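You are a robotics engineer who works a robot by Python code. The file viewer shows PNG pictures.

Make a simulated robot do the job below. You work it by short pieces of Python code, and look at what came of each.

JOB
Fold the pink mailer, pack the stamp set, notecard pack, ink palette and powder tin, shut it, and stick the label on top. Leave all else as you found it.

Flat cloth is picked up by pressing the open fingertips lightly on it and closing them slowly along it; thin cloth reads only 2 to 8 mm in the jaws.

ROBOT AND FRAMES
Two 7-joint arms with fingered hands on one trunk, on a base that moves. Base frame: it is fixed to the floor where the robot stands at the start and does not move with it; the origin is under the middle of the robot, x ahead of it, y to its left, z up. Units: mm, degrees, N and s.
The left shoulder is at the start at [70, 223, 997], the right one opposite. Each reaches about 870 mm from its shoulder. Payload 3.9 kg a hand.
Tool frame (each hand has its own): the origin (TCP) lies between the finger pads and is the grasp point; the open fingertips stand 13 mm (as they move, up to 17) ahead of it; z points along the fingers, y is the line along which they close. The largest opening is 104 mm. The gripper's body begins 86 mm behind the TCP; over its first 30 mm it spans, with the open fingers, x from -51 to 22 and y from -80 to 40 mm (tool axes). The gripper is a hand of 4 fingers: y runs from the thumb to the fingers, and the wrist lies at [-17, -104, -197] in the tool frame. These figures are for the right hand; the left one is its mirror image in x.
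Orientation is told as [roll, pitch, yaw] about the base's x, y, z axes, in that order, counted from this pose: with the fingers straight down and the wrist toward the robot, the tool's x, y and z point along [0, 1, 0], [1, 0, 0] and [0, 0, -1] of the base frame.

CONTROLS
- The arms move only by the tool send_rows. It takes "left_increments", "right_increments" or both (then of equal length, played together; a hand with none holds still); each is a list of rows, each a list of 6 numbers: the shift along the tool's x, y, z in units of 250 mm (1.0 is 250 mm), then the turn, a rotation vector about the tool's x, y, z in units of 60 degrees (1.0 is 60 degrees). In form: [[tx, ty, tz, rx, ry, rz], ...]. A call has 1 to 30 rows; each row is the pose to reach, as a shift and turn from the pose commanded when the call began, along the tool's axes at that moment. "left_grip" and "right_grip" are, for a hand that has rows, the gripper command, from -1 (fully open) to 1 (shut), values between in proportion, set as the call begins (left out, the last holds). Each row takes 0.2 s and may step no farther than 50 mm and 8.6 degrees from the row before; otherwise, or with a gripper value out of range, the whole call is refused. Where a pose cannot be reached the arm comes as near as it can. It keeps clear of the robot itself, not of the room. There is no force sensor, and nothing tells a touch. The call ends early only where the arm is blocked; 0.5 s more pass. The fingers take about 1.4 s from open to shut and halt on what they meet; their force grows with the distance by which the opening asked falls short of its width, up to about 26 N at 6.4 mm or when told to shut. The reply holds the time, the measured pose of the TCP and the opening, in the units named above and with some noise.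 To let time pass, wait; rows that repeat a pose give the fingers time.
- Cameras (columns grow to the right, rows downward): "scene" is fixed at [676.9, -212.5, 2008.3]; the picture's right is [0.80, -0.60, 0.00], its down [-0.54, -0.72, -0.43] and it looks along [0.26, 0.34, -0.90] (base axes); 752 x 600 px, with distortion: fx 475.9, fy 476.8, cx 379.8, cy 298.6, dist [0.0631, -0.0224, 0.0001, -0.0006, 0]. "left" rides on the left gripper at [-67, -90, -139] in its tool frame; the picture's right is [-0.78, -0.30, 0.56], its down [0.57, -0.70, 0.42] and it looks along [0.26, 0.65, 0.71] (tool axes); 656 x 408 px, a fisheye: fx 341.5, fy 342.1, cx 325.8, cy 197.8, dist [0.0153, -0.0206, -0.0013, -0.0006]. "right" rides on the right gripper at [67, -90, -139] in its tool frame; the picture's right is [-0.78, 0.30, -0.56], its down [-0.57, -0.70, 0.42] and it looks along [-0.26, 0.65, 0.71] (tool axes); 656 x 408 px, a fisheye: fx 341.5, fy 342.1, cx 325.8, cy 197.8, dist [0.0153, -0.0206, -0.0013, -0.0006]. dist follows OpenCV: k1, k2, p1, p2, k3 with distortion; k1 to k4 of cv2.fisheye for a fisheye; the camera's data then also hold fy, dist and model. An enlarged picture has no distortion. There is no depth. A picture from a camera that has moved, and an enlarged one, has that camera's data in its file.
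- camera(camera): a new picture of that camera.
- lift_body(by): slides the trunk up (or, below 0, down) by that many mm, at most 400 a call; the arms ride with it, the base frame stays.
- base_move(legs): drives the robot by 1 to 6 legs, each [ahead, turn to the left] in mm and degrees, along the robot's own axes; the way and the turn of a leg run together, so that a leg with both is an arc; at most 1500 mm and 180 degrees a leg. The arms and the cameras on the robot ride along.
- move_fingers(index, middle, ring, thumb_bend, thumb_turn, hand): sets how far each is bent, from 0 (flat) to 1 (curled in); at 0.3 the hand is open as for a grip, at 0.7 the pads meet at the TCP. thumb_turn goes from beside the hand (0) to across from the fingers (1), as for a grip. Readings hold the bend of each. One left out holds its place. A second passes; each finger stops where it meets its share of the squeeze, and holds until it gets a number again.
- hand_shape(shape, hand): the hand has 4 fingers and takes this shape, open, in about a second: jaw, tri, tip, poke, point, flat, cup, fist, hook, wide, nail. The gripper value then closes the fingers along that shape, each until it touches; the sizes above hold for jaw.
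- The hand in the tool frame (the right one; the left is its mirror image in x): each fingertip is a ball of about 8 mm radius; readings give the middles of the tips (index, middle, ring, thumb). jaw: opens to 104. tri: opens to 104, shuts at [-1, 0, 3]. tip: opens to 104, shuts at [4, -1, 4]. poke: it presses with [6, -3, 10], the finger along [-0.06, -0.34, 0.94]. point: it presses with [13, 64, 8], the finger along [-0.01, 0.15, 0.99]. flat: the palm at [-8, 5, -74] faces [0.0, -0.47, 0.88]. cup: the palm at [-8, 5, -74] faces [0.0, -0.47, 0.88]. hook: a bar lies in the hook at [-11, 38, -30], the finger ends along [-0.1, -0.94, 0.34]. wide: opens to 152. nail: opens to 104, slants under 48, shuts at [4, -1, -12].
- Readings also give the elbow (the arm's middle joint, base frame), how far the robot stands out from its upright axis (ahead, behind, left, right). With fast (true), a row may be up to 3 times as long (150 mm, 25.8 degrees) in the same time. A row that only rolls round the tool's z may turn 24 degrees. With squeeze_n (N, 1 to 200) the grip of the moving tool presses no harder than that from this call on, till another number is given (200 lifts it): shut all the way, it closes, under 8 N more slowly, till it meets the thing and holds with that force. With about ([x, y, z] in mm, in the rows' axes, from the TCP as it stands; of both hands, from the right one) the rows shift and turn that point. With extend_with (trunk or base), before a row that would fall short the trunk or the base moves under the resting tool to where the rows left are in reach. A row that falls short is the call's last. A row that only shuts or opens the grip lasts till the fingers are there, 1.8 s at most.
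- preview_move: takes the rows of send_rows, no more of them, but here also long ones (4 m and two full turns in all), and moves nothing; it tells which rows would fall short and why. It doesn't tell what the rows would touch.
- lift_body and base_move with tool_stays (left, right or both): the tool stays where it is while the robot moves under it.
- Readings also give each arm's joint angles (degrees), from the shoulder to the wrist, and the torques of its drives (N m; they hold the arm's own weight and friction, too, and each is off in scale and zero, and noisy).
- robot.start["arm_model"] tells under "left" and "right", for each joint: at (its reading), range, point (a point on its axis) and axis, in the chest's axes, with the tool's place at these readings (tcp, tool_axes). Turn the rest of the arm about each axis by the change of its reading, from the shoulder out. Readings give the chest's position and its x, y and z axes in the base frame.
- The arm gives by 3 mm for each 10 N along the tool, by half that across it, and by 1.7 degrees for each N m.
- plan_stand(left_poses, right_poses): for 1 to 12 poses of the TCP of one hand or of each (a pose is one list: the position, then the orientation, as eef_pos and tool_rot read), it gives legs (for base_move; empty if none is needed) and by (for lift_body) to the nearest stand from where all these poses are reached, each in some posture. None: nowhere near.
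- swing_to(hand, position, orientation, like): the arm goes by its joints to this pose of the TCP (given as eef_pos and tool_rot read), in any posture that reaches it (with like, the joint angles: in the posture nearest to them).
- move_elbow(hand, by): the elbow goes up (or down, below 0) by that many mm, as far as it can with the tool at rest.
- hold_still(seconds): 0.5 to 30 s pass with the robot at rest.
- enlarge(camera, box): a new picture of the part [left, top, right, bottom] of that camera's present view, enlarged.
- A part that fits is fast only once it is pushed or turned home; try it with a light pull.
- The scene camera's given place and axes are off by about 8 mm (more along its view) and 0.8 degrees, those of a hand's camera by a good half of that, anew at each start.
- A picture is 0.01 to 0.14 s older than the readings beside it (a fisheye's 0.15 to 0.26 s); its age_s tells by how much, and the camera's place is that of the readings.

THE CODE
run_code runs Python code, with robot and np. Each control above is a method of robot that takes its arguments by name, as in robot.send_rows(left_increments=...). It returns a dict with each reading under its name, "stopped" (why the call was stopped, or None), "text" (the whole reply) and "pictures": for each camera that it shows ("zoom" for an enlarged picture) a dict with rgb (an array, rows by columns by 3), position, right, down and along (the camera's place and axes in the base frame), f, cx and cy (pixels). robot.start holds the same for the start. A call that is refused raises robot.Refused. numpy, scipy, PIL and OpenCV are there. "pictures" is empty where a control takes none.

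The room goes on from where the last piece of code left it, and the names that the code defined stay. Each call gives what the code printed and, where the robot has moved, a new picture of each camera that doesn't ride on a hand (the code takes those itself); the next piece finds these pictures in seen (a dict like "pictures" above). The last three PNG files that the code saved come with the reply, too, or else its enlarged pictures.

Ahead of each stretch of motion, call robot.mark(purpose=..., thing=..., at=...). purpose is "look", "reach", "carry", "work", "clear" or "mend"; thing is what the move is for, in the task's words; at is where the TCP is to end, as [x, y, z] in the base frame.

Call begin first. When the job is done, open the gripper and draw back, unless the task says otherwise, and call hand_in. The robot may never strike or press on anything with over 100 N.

Request:
begin()

```text
The code runs in /workdir/runs/start0.
t: 0.0
left_eef_pos: [415.5, 442.5, 931.4]
left_tool_rot: [0.1, 0.0, 0.1]
left_gripper_width: 103.8
left_shape: jaw
left_bend: [0.3, 0.3, 0.3, 0.3, 0.98]
left_fingertips: [[-12.3, 59.1, 3.8], [10.4, 59.7, 4.6], [35.2, 59.8, 0.0], [0.0, -59.6, 0.8]]
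left_joint angles: [1.0, 55.0, 41.0, 132.8, 68.5, -108.1, 17.3]
left_joint torques: [6.27, 11.38, 5.59, 2.28, -0.68, 0.75, 0.06]
left_elbow: [95.9, 472.5, 847.4]
right_eef_pos: [602.8, 64.1, 1004.1]
right_tool_rot: [0.0, 0.0, 0.0]
right_gripper_width: 103.4
right_shape: jaw
right_bend: [0.3, 0.3, 0.3, 0.3, 0.98]
right_fingertips: [[12.7, 59.1, 3.2], [-11.5, 60.1, 3.8], [-34.7, 59.3, 0.1], [0.0, -60.0, 1.3]]
right_joint angles: [104.0, 36.0, -63.8, 71.8, -108.1, 88.7, -123.3]
right_joint torques: [22.15, 8.21, 12.18, -1.62, 0.18, -0.37, 0.0]
right_elbow: [362.5, -256.8, 1118.5]
trunk travel left (down, up): [-450.0, 490.0]
robot x, y, heading: [-3.2, -3.6, 0.3]
stands out: [680.0, 240.0, 545.0, 328.0]
chest position: [-0.0, 0.0, 996.9]
chest axes: [[1.0, 0.0, -0.0002], [0.0, 1.0, -0.0002], [0.0002, 0.0002, 1.0]]
at 0 s; pictures: scene
```

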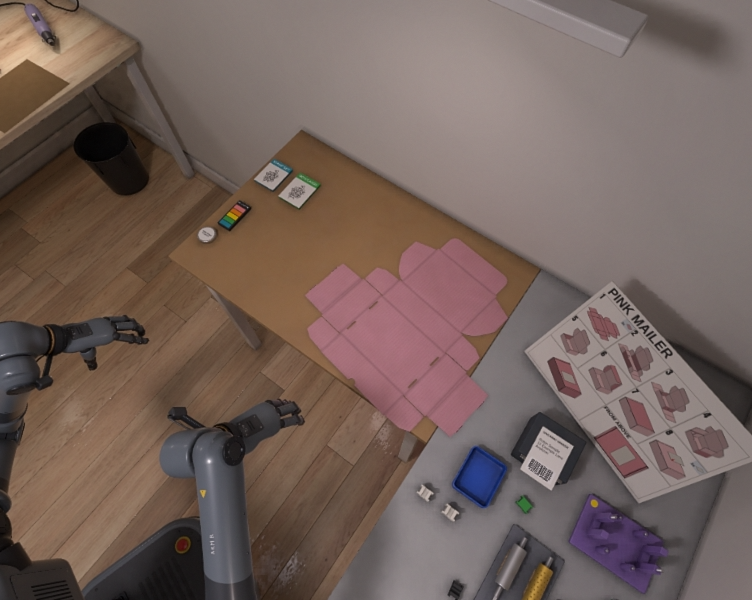

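```python
import os
print(robot.start.keys())
print(robot.start['arm_model'])
p=robot.start['pictures']['scene']
print({k:v for k,v in p.items() if k!='rgb'})
from PIL import Image
def save(r,name,key=None):
    pics=r['pictures']
    k=key or list(pics)[0]
    Image.fromarray(pics[k]['rgb']).save(name); return pics[k]
z1=save(robot.enlarge(camera='scene',box=[290,220,530,450]),'z1.png')
z2=save(robot.enlarge(camera='scene',box=[515,270,752,510]),'z2.png')
z3=save(robot.enlarge(camera='scene',box=[180,140,340,260]),'z3.png')
print({k:v for k,v in z1.items() if k!='rgb'},z1['rgb'].shape)
```

```text
dict_keys(['stopped', 'text', 't', 'left_eef_pos', 'left_tool_rot', 'left_gripper_width', 'left_shape', 'left_bend', 'left_fingertips', 'left_joint angles', 'left_joint torques', 'left_elbow', 'right_eef_pos', 'right_tool_rot', 'right_gripper_width', 'right_shape', 'right_bend', 'right_fingertips', 'right_joint angles', 'right_joint torques', 'right_elbow', 'trunk travel left (down, up)', 'robot x, y, heading', 'stands out', 'chest position', 'chest axes', 'pictures', 'arm_model'])
{'left': {'at': [1.04, 54.97, 41.01, 132.79, 68.45, -108.05, 17.31], 'range': [[-66.0, 170.0], [-23.0, 147.0], [-147.0, 147.0], [2.0, 144.0], [-164.0, 164.0], [-115.0, 115.0], [-172.0, 172.0]], 'point': [[69.8, 153.4, 0.1], [70.2, 222.9, 0.1], [71.5, 293.9, -49.7], [96.6, 470.8, -149.4], [170.8, 465.4, -64.2], [310.2, 458.6, 130.7], [343.3, 458.6, 86.8]], 'axis': [[0.0, -0.9553, -0.2957], [0.9998, -0.0053, 0.0174], [-0.0144, -0.8189, 0.5737], [0.6646, -0.4365, -0.6065], [-0.5385, 0.2828, -0.7937], [-0.2378, -0.9547, -0.1789], [-0.6016, 0.0002, 0.7988]], 'slides': [False, False, False, False, False, False, False], 'tcp': [414.6, 441.8, -65.8], 'tool_axes': [[0.0001, 1.0, -0.0001], [1.0, -0.0001, -0.0002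], [-0.0002, -0.0001, -1.0]]}, 'right': {'at': [103.98, 35.96, -63.77, 71.78, -108.14, 88.68, -123.29], 'range': [[-66.0, 170.0], [-23.0, 147.0], [-147.0, 147.0], [2.0, 144.0], [-164.0, 164.0], [-115.0, 115.0], [-172.0, 172.0]], 'point': [[69.8, -153.7, 0.1], [89.8, -215.7, 24.4], [169.5, -236.5, 51.6], [360.6, -256.5, 121.8], [434.3, -181.0, 162.7], [497.9, 46.4, 204.1], [531.0, 46.4, 160.2]], 'axis': [[0.0, -0.9554, 0.2954], [0.2417, -0.2866, -0.9271], [0.9187, -0.2399, 0.3137], [-0.3548, -0.1528, 0.9224], [0.4518, 0.8357, 0.3123], [-0.6674, 0.5489, -0.5033], [0.6023, 0.0003, -0.7983]], 'slides': [False, False, False, False, False, False, False], 'tcp': [602.5, 63.3, 7.6], 'tool_axes': [[-0.0001, 1.0, 0.0003], [1.0, 0.0001, 0.0006], [0.0006, 0.0003, -1.0]]}}
{'position': array([ 676.9, -212.5, 2008.3]), 'right': array([ 0.7982, -0.6024,  0.    ]), 'down': array([-0.5443, -0.7212, -0.4285]), 'along': array([ 0.2581,  0.342 , -0.9035]), 'f': 475.9, 'cx': 379.8, 'cy': 298.6, 'fy': 476.8, 'dist': array([ 0.0631, -0.0224,  0.0001, -0.0006,  0.    ]), 'model': 'radial', 'age_s': 0.112}
{'position': array([ 676.9, -212.5, 2008.3]), 'right': array([ 0.7982, -0.6024,  0.    ]), 'down': array([-0.5443, -0.7212, -0.4285]), 'along': array([ 0.2581,  0.342 , -0.9035]), 'f': 1247.9, 'cx': 297.5, 'cy': 205.2, 'age_s': 0.112} (599, 752, 3)
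at 0 s; pictures: z1.png, z2.png, z3.png
```

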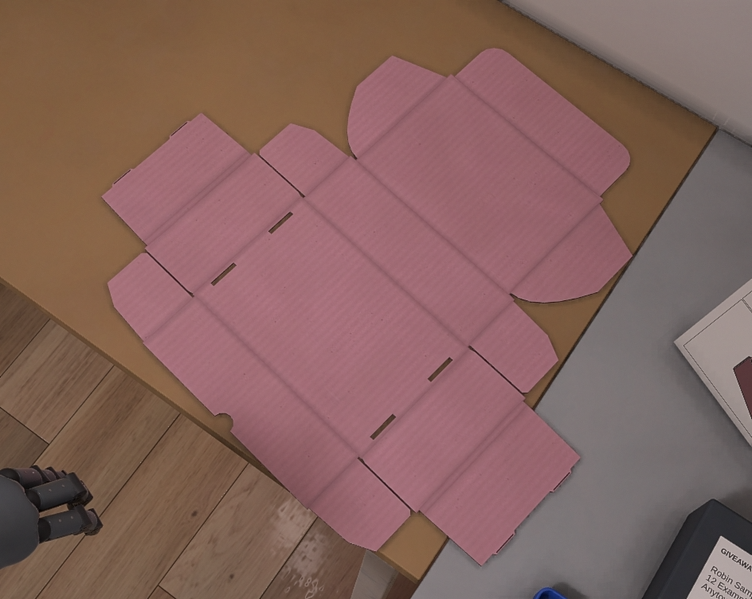

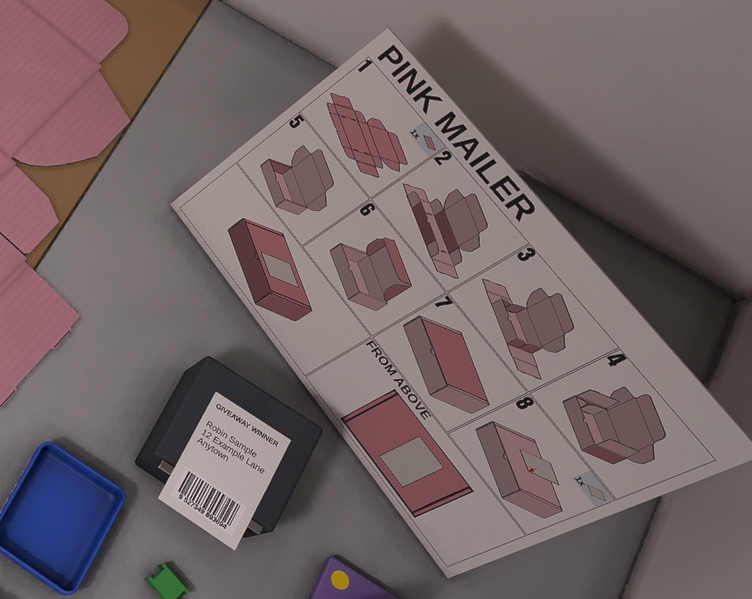

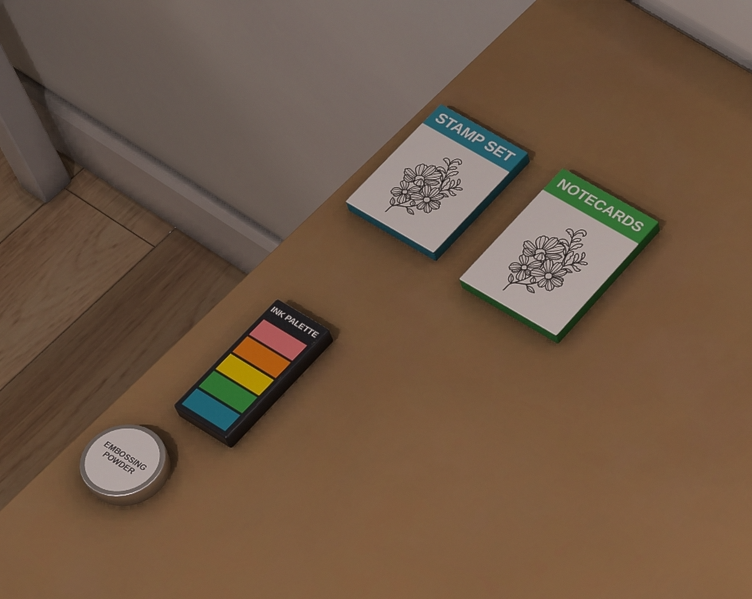

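```python
import cv2
def zoom(box,name,cam='scene',rot=0,sc=1):
    p=robot.enlarge(camera=cam,box=box)['pictures']['zoom']
    im=Image.fromarray(p['rgb'])
    if sc!=1: im=im.resize((int(im.width*sc),int(im.height*sc)),Image.LANCZOS)
    if rot: im=im.rotate(rot,expand=True,resample=Image.BICUBIC)
    im.save(name); return p
a=zoom([555,295,680,395],'g1.png',rot=45,sc=1.5)
b=zoom([610,355,735,480],'g2.png',rot=45,sc=1.5)
c=zoom([535,340,670,485],'g3.png',rot=45,sc=1.5)
```

```text
at 0 s; pictures: g1.png, g2.png, g3.png
```

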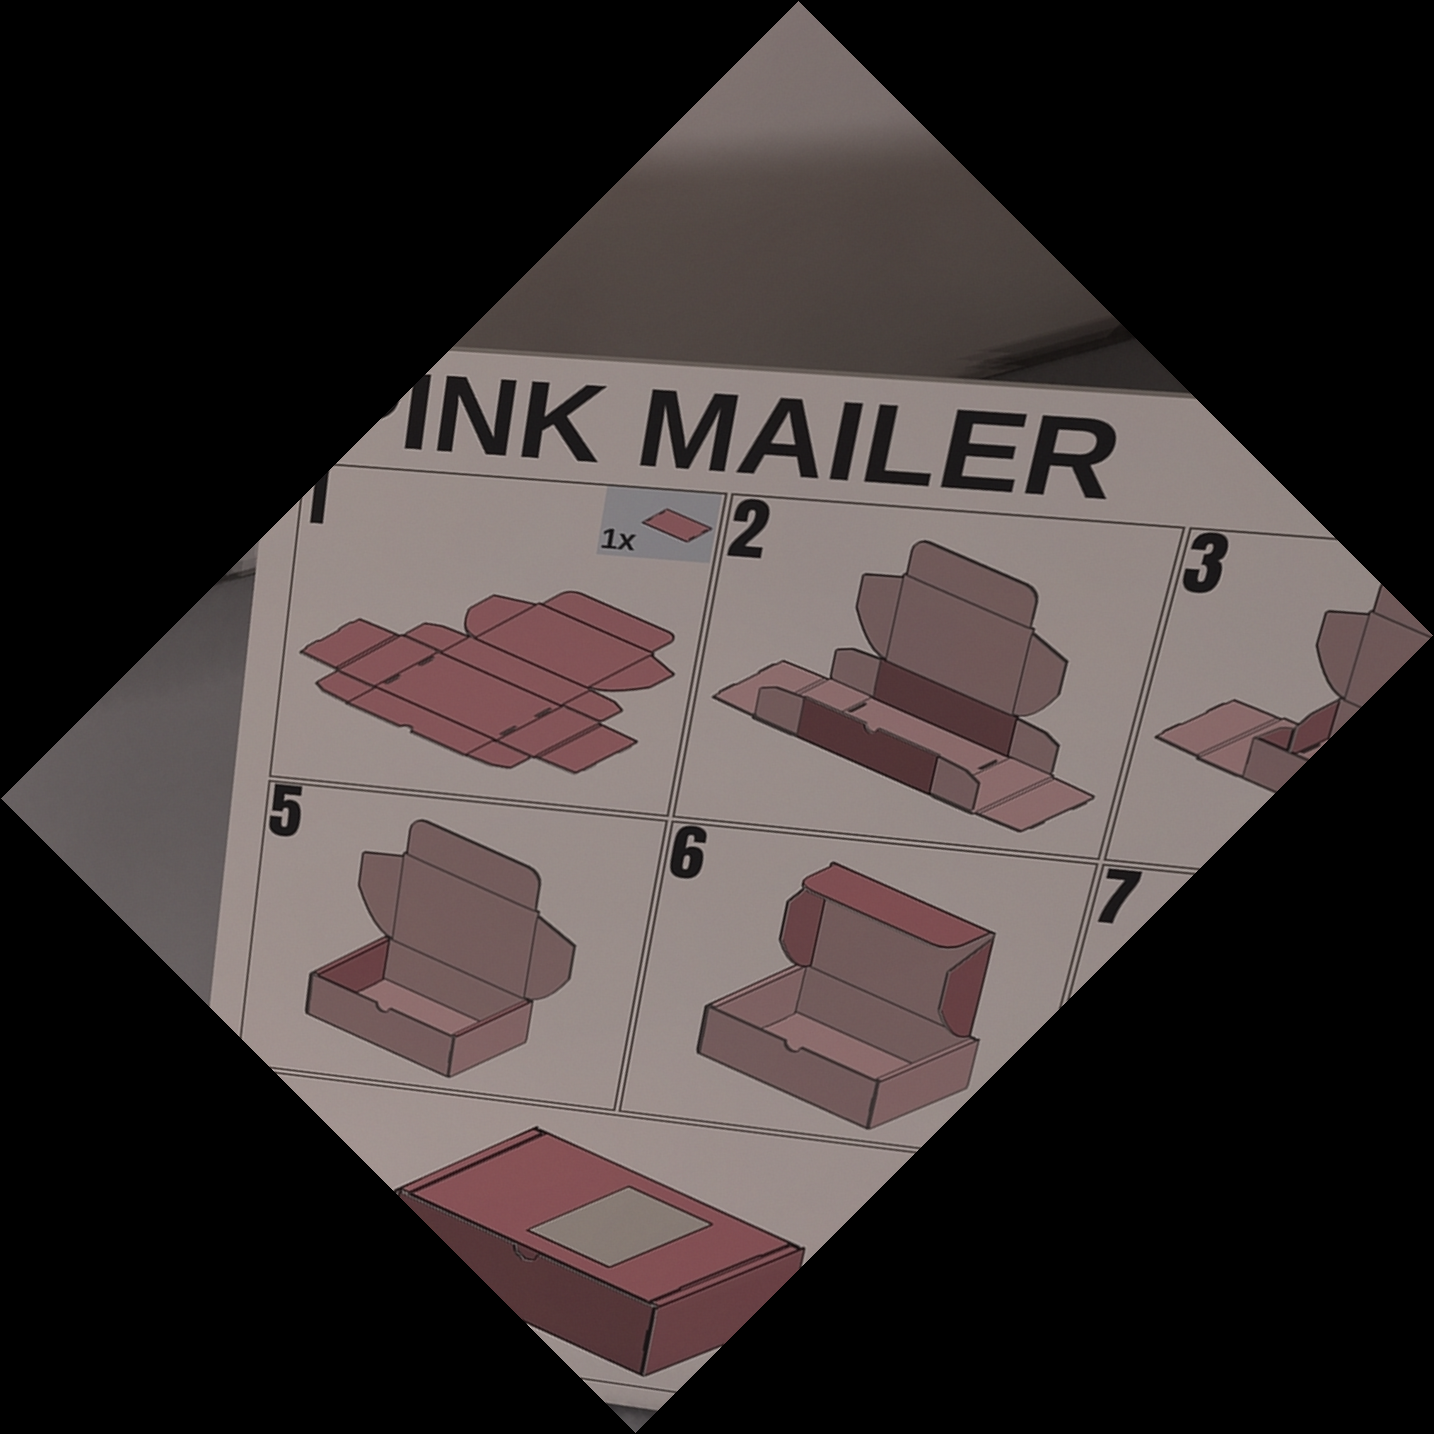

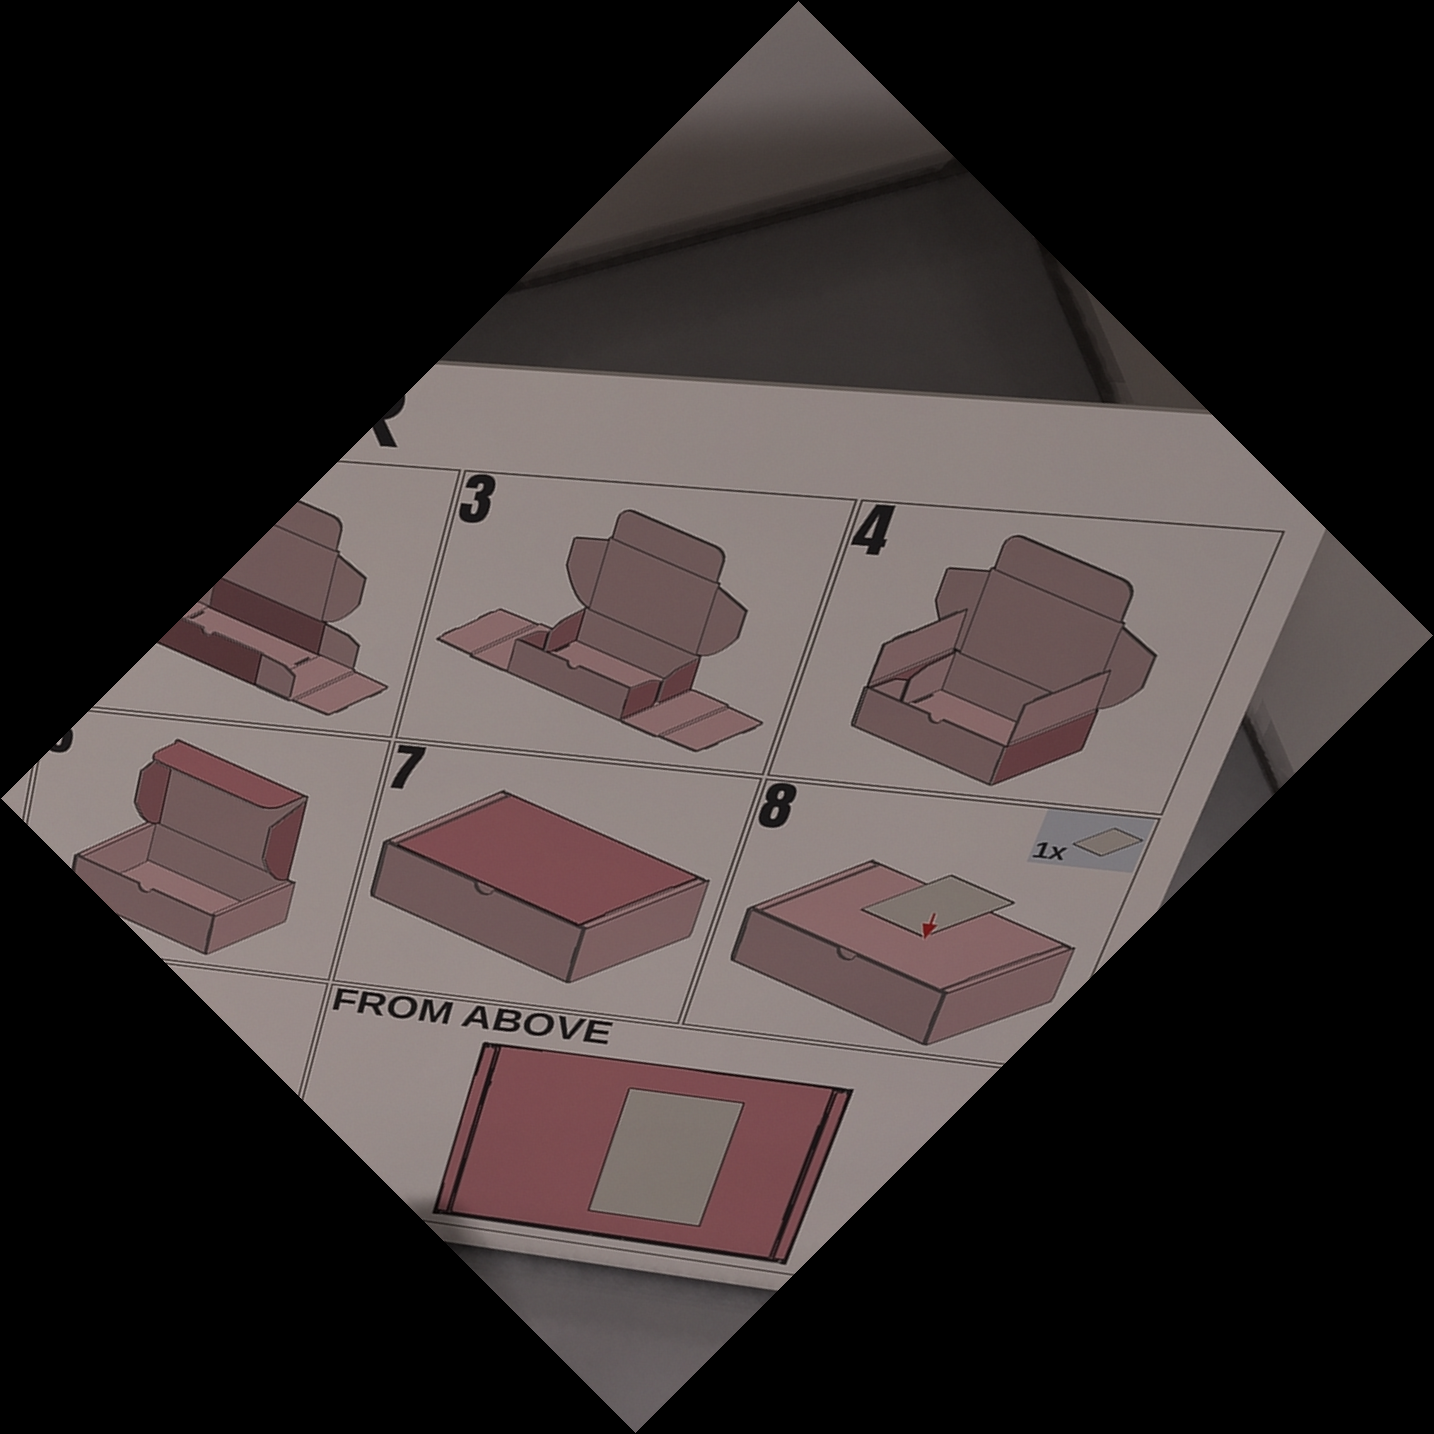

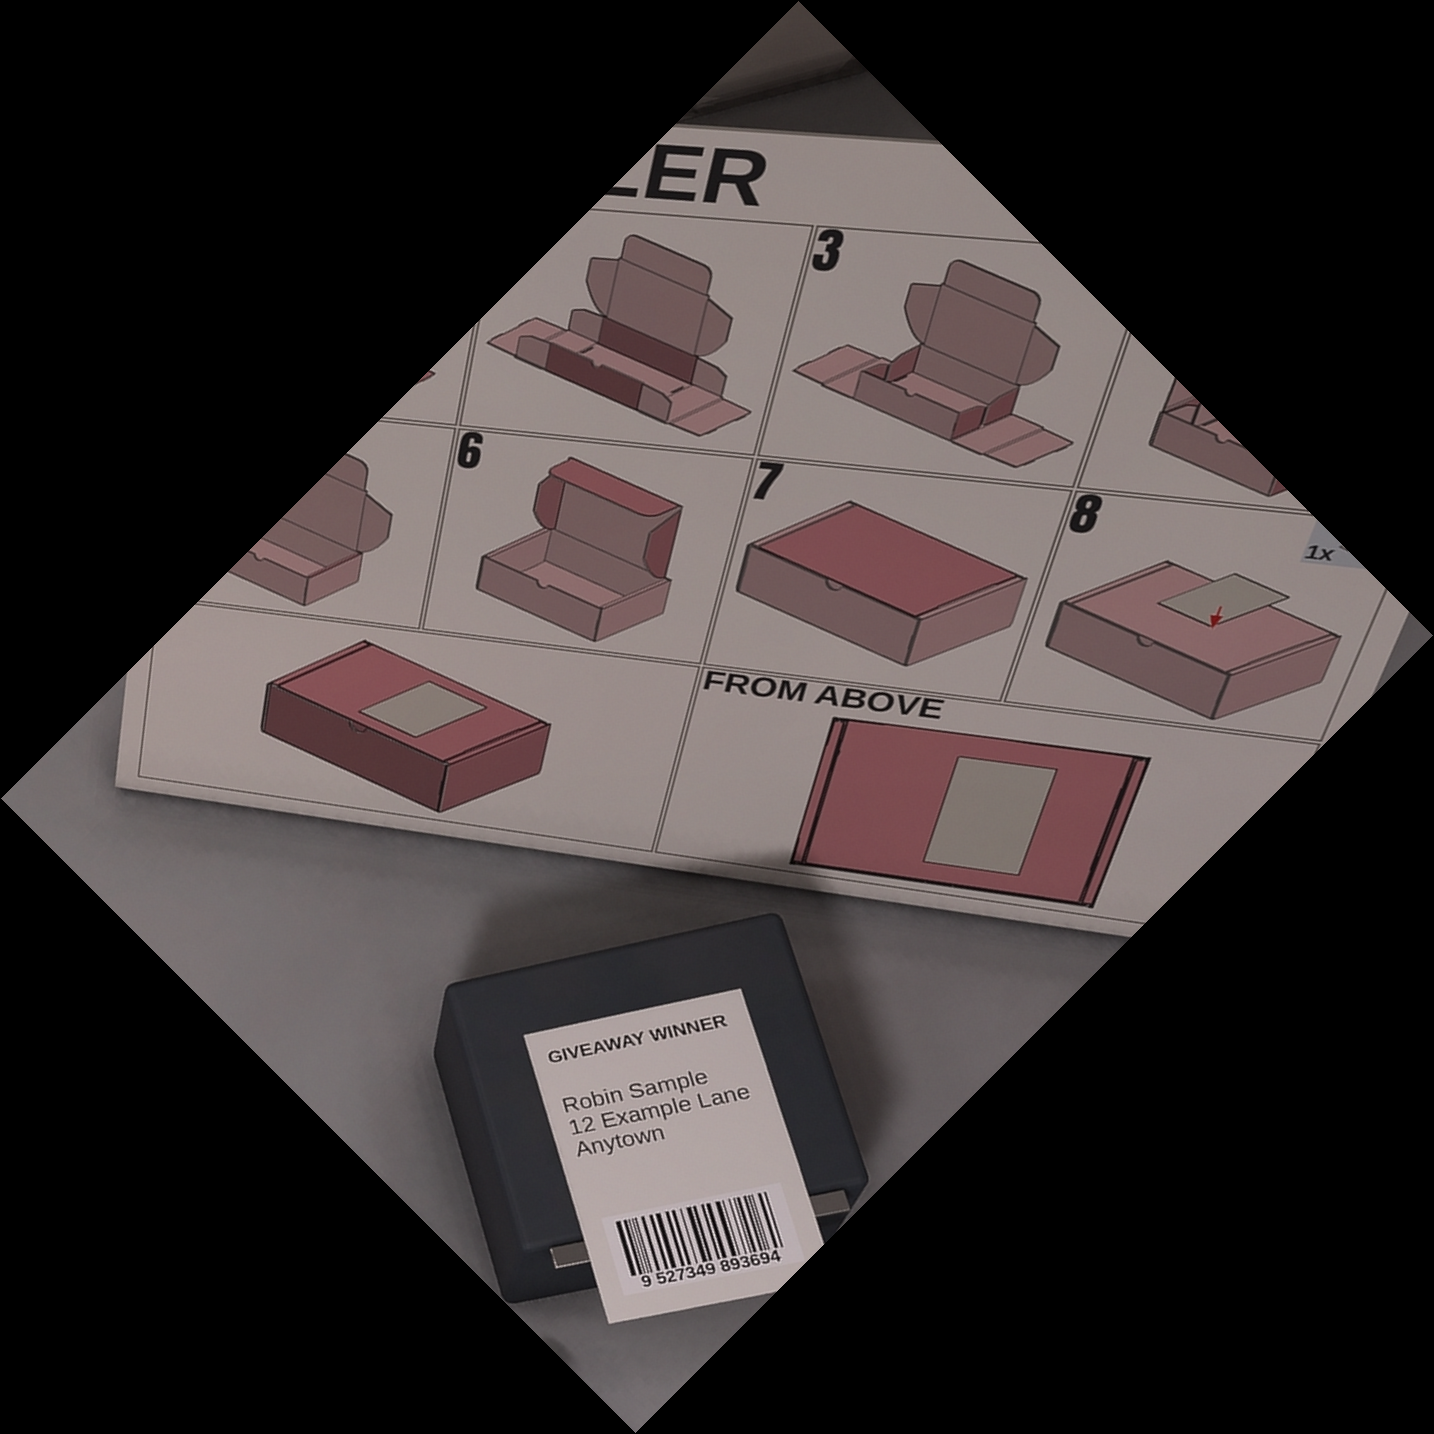

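```python
L0=robot.camera(camera='left')['pictures']['left']
R0=robot.camera(camera='right')['pictures']['right']
Image.fromarray(L0['rgb']).resize((1312,816),Image.LANCZOS).save('l.png')
Image.fromarray(R0['rgb']).resize((1312,816),Image.LANCZOS).save('r.png')
for p in (L0,R0): print({k:v for k,v in p.items() if k!='rgb'})
```

```text
{'position': array([ 324.4,  376. , 1070.3]), 'right': array([-0.2964, -0.7756, -0.5574]), 'down': array([-0.7014,  0.5729, -0.4241]), 'along': array([ 0.6483,  0.2652, -0.7138]), 'f': 341.5, 'cx': 325.8, 'cy': 197.8, 'fy': 342.1, 'dist': array([ 0.0153, -0.0206, -0.0013, -0.0006]), 'model': 'fisheye', 'age_s': 0.242}
{'position': array([ 511.7,  131.7, 1144.7]), 'right': array([ 0.2967, -0.7759,  0.5567]), 'down': array([-0.7003, -0.5731, -0.4255]), 'along': array([ 0.6492, -0.2636, -0.7134]), 'f': 341.5, 'cx': 325.8, 'cy': 197.8, 'fy': 342.1, 'dist': array([ 0.0153, -0.0206, -0.0013, -0.0006]), 'model': 'fisheye', 'age_s': 0.236}
at 0 s; pictures: l.png, r.png
```

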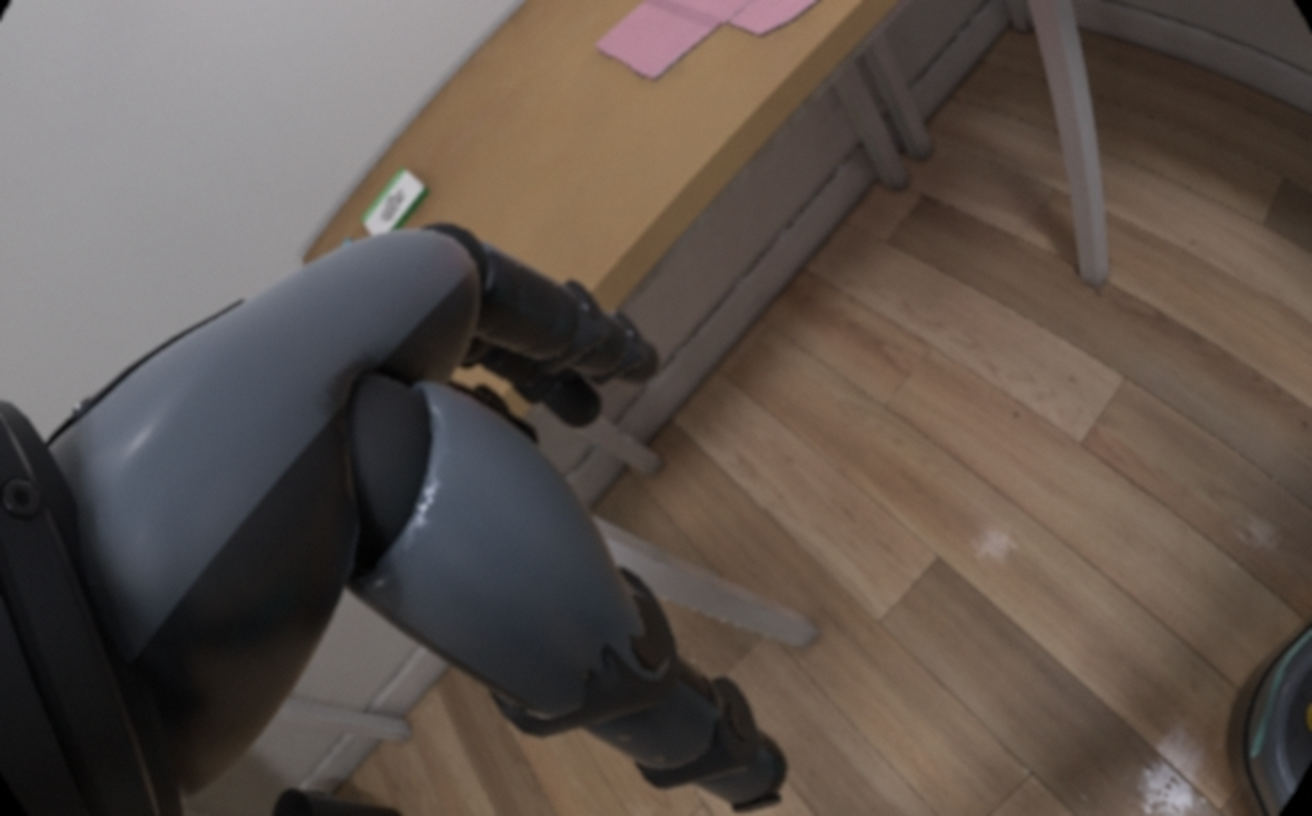

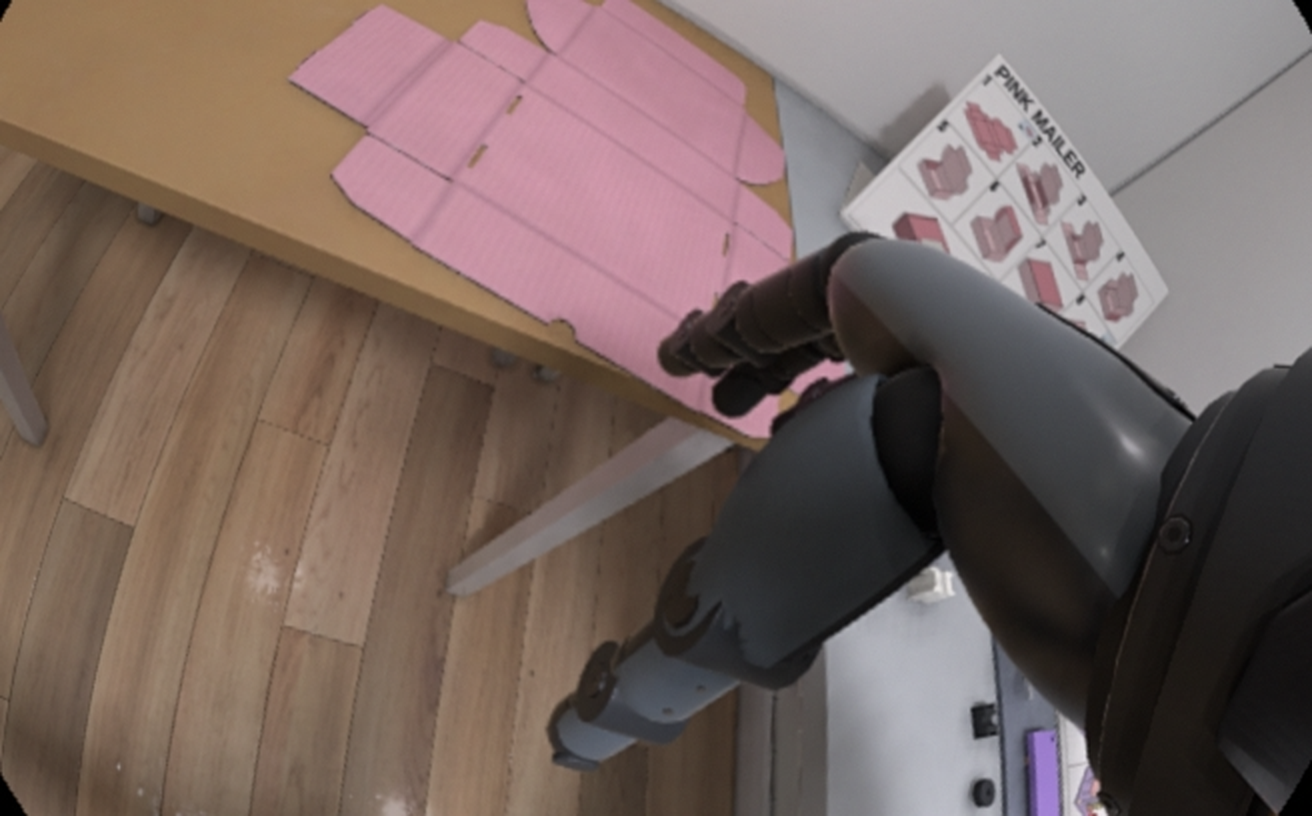

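```python
def ray(p,u,v):
    if 'model' in p and p.get('dist') is not None:
        K=np.array([[p['f'],0,p['cx']],[0,p.get('fy',p['f']),p['cy']],[0,0,1.]])
        pt=np.array([[[u,v]]],float)
        if p['model']=='fisheye': x,y=cv2.fisheye.undistortPoints(pt,K,np.array(p['dist'],float))[0,0]
        else: x,y=cv2.undistortPoints(pt,K,np.array(p['dist'],float))[0,0]
    else:
        x=(u-p['cx'])/p['f']; y=(v-p['cy'])/p['f']
    d=x*p['right']+y*p['down']+p['along']
    return np.array(p['position'],float), d/np.linalg.norm(d)
def proj(p,X):
    X=np.atleast_2d(np.array(X,float))-p['position']
    c=np.stack([X@p['right'],X@p['down'],X@p['along']],1)
    if 'model' in p and p.get('dist') is not None:
        K=np.array([[p['f'],0,p['cx']],[0,p.get('fy',p['f']),p['cy']],[0,0,1.]])
        if p['model']=='fisheye': return cv2.fisheye.projectPoints(c[None],np.zeros(3),np.zeros(3),K,np.array(p['dist'],float))[0][0]
        return cv2.projectPoints(c,np.zeros(3),np.zeros(3),K,np.array(p['dist'],float))[0][:,0]
    return np.stack([c[:,0]/c[:,2]*p['f']+p['cx'],c[:,1]/c[:,2]*p['f']+p['cy']],1)
def onz(p,u,v,z):
    o,d=ray(p,u,v); return o+d*(z-o[2])/d[2]
def tri(*obs):
    A=np.zeros((3,3));b=np.zeros(3);rs=[]
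    for p,u,v in obs:
        o,d=ray(p,u,v);M=np.eye(3)-np.outer(d,d);A+=M;b+=M@o;rs.append((o,M))
    X=np.linalg.solve(A,b); return X,[round(float(np.linalg.norm(M@(X-o))),1) for o,M in rs]
np.set_printoptions(precision=1,suppress=True,linewidth=160)
for nm,s,r in [('innerL front',(103,197),(290,77)),('innerL back',(203,113),(383,4)),('earFL',(108,286),(332,176)),('cornerFL',(193,295),(452,180)),('cornerBL',(304,196),(526,81)),('cornerBR',(470,347),(735,222)),('hingeL',(356,158),(555,55)),('hingeR',(512,295),(738,179)),('slot1',(224,274),(478,156)),('slot2',(281,222),(515,104)),('slot3',(441,369),(726,243)),('tablecorner',(718,126),(775,75))]:
    print(nm,*tri((z1,*s),(R0,r[0]/2-.25,r[1]/2-.25)))
for nm,s,l in [('innerL front',(103,197),(654,78)),('innerL back',(203,113),(597,46)),('earFL',(108,286),(759,35))]:
    print(nm,*tri((z1,*s),(L0,l[0]/2-.25,l[1]/2-.25)))
zr=zoom([130,0,420,230],'zr.png',cam='right',sc=2)
za=zoom([300,255,400,355],'za.png',sc=2)
zb=zoom([390,340,495,440],'zb.png',sc=2)
```

```text
innerL front [861.  366.4 806.8] [8.1, 8.1]
innerL back [1005.5  386.7  805.7] [8.2, 8.2]
earFL [807.4 277.3 809.7] [7.4, 7.4]
cornerFL [870.2 215.8 811.6] [7.5, 7.5]
cornerBL [1029.8  237.3  810.7] [7.5, 7.5]
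cornerBR [1059.5    4.4  811.7] [5.6, 5.6]
hingeL [1103.4  241.1  807.2] [7.5, 7.5]
hingeR [1129.9   19.9  811.4] [6.9, 6.9]
slot1 [909.3 215.8 810.4] [7.6, 7.6]
slot2 [992.  227.7 810.3] [7.6, 7.6]
slot3 [1021.5    4.6  811.7] [5.3, 5.3]
tablecorner [1440.6   32.2  811.2] [7.8, 7.8]
innerL front [858.2 369.  805. ] [6.6, 6.6]
innerL back [1003.6  389.6  802.9] [6.8, 6.8]
earFL [806.1 282.3 804.8] [5.0, 5.0]
at 0 s; pictures: zr.png, za.png, zb.png
```

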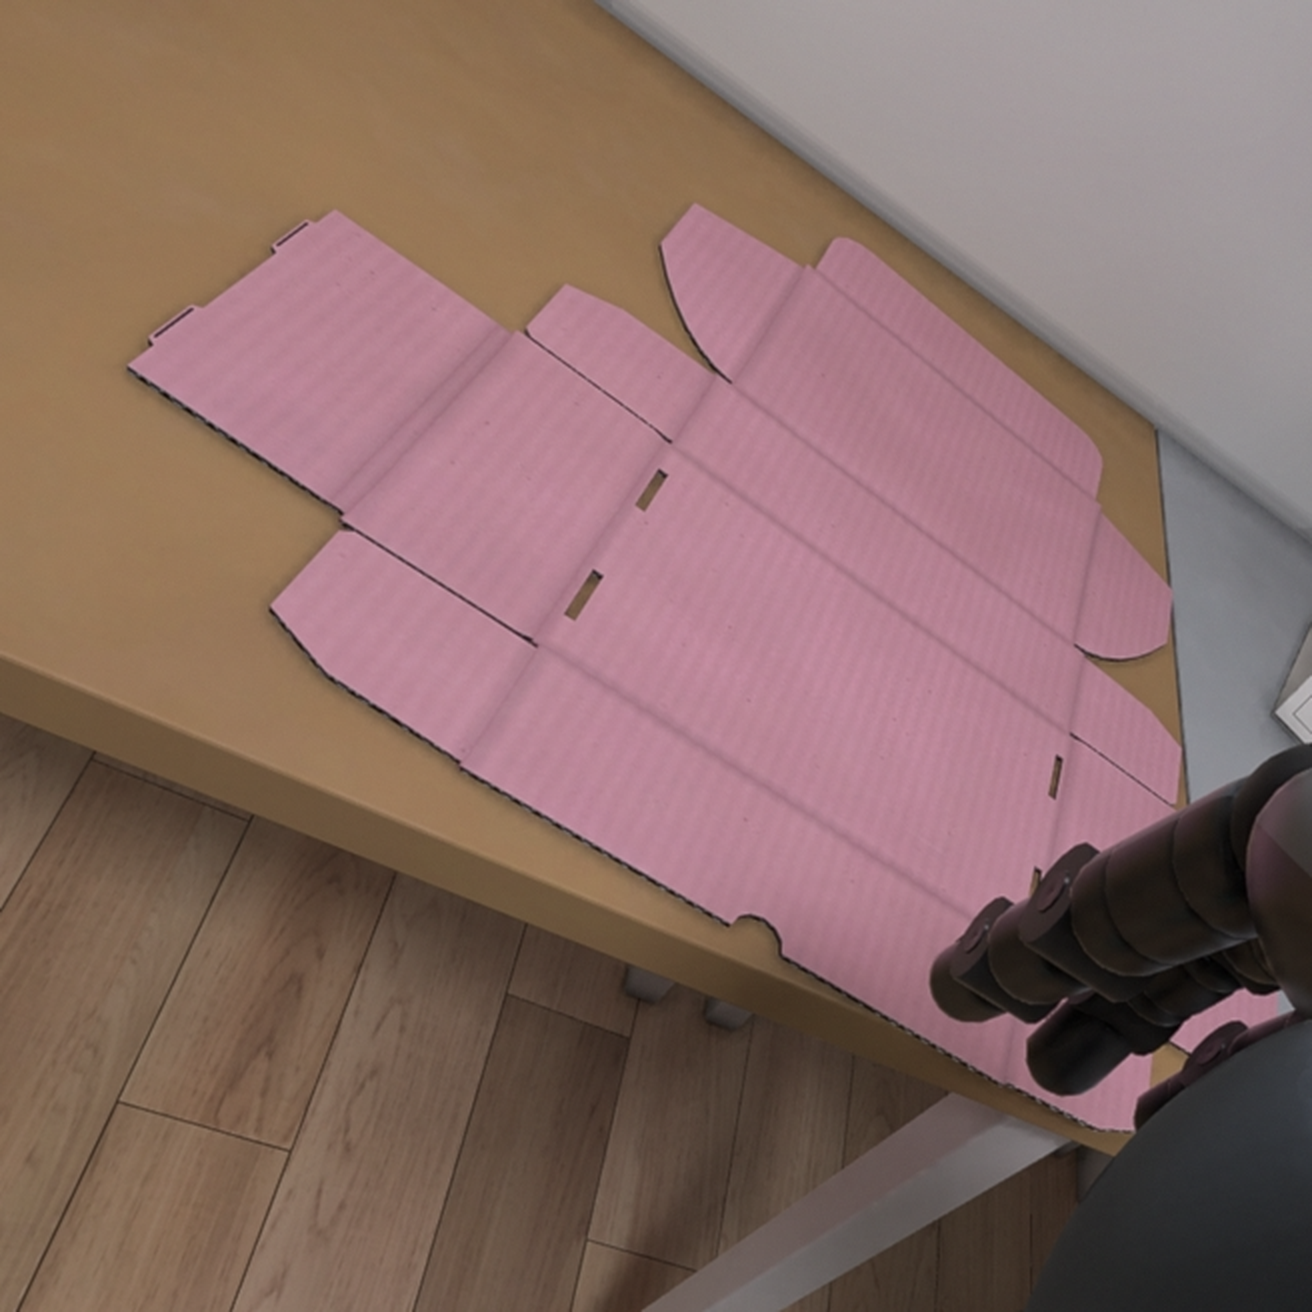

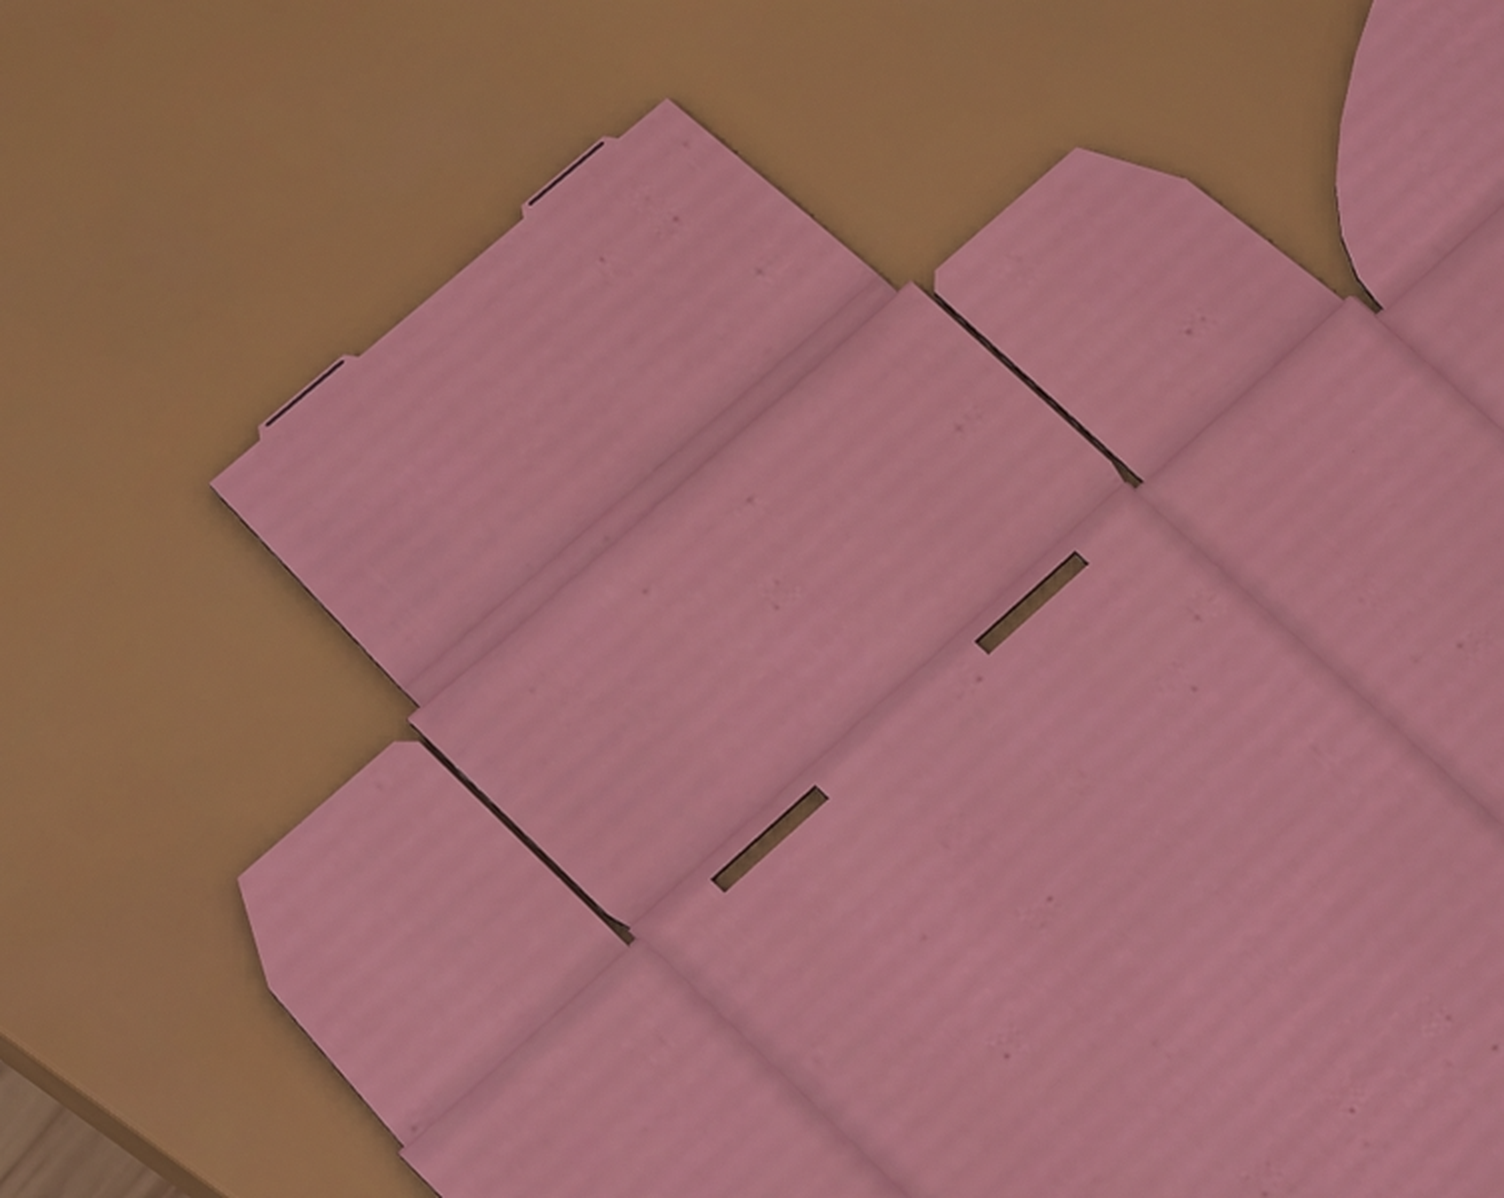

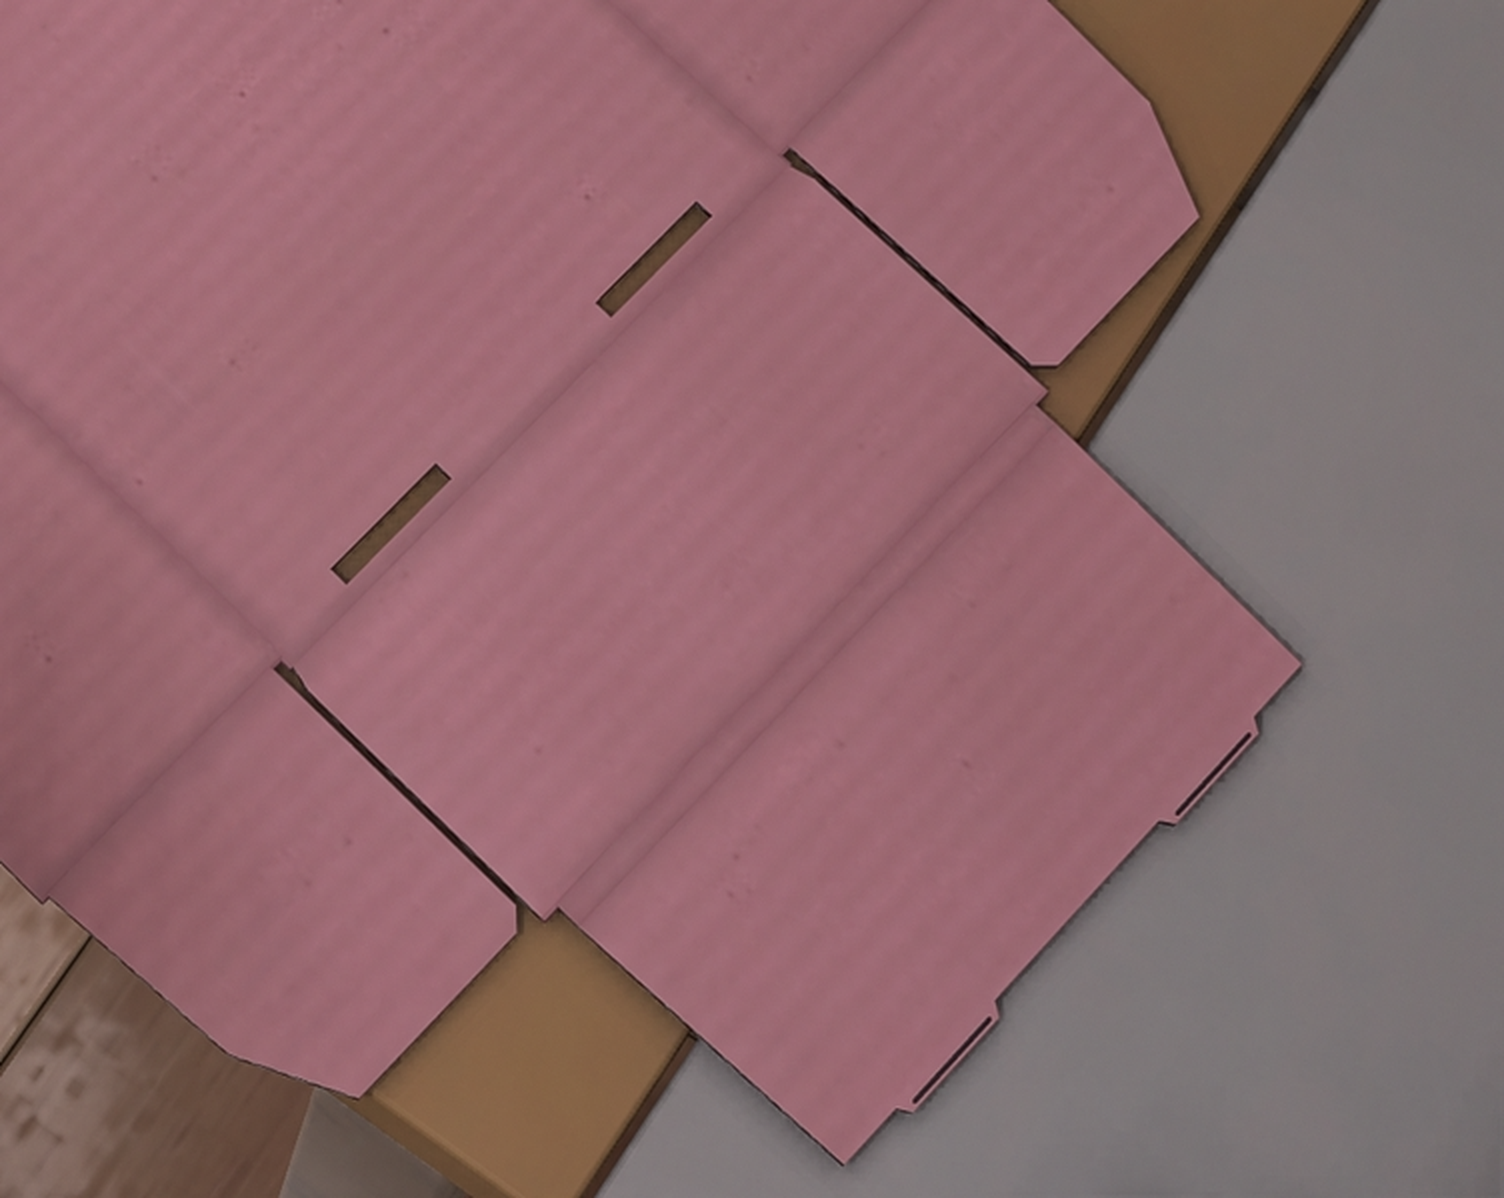

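```python
def ortho(pics,x0,x1,y0,y1,z,s=2,grid=50,name=None,lines=True):
    # image: up=+x, left=+y
    H=int((x1-x0)*s);W=int((y1-y0)*s)
    xs=x1-(np.arange(H)+.5)/s; ys=y1-(np.arange(W)+.5)/s
    X,Y=np.meshgrid(xs,ys,indexing='ij'); P=np.stack([X.ravel(),Y.ravel(),np.full(X.size,z)],1)
    out=np.zeros((H,W,3),np.uint8)
    for p in pics:
        uv=proj(p,P).reshape(H,W,2).astype(np.float32)
        im=cv2.remap(p['rgb'],uv[...,0],uv[...,1],cv2.INTER_CUBIC)
        h,w=p['rgb'].shape[:2]
        m=(uv[...,0]>1)&(uv[...,0]<w-2)&(uv[...,1]>1)&(uv[...,1]<h-2)
        out[m]=im[m]
    if lines:
        for x in range(int(np.ceil(x0/grid))*grid,int(x1),grid):
            r=int((x1-x)*s); cv2.line(out,(0,r),(12,r),(255,255,0),1); cv2.putText(out,str(x),(14,r+4),0,.4,(255,255,0),1)
            for y in range(int(np.ceil(y0/grid))*grid,int(y1),grid):
                c=int((y1-y)*s); cv2.circle(out,(c,r),1,(0,255,255),-1)
        for y in range(int(np.ceil(y0/grid))*grid,int(y1),grid):
            c=int((y1-y)*s); cv2.line(out,(c,0),(c,12),(255,255,0),1); cv2.putText(out,str(y),(c-12,24),0,.4,(255,255,0),1)
    if name: Image.fromarray(out).save(name)
    return out
S0=robot.start['pictures']['scene']
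def Z(box,cam='scene'): return robot.enlarge(camera=cam,box=box)['pictures']['zoom']
tiles0=[Z([x,y,x+125,y+100]) for x in (295,400) for y in (230,295,350)]
zit=Z([185,150,325,255]); zpr=Z([490,400,615,500])
_=ortho([S0,z1,z2,z3,zit,zpr],500,1550,-700,1050,810,s=0.9,grid=100,name='o1.png')
_=ortho([S0]+tiles0,760,1420,-220,440,810,s=2.2,name='o2.png')
```

```text
at 0 s; pictures: o1.png, o2.png
```

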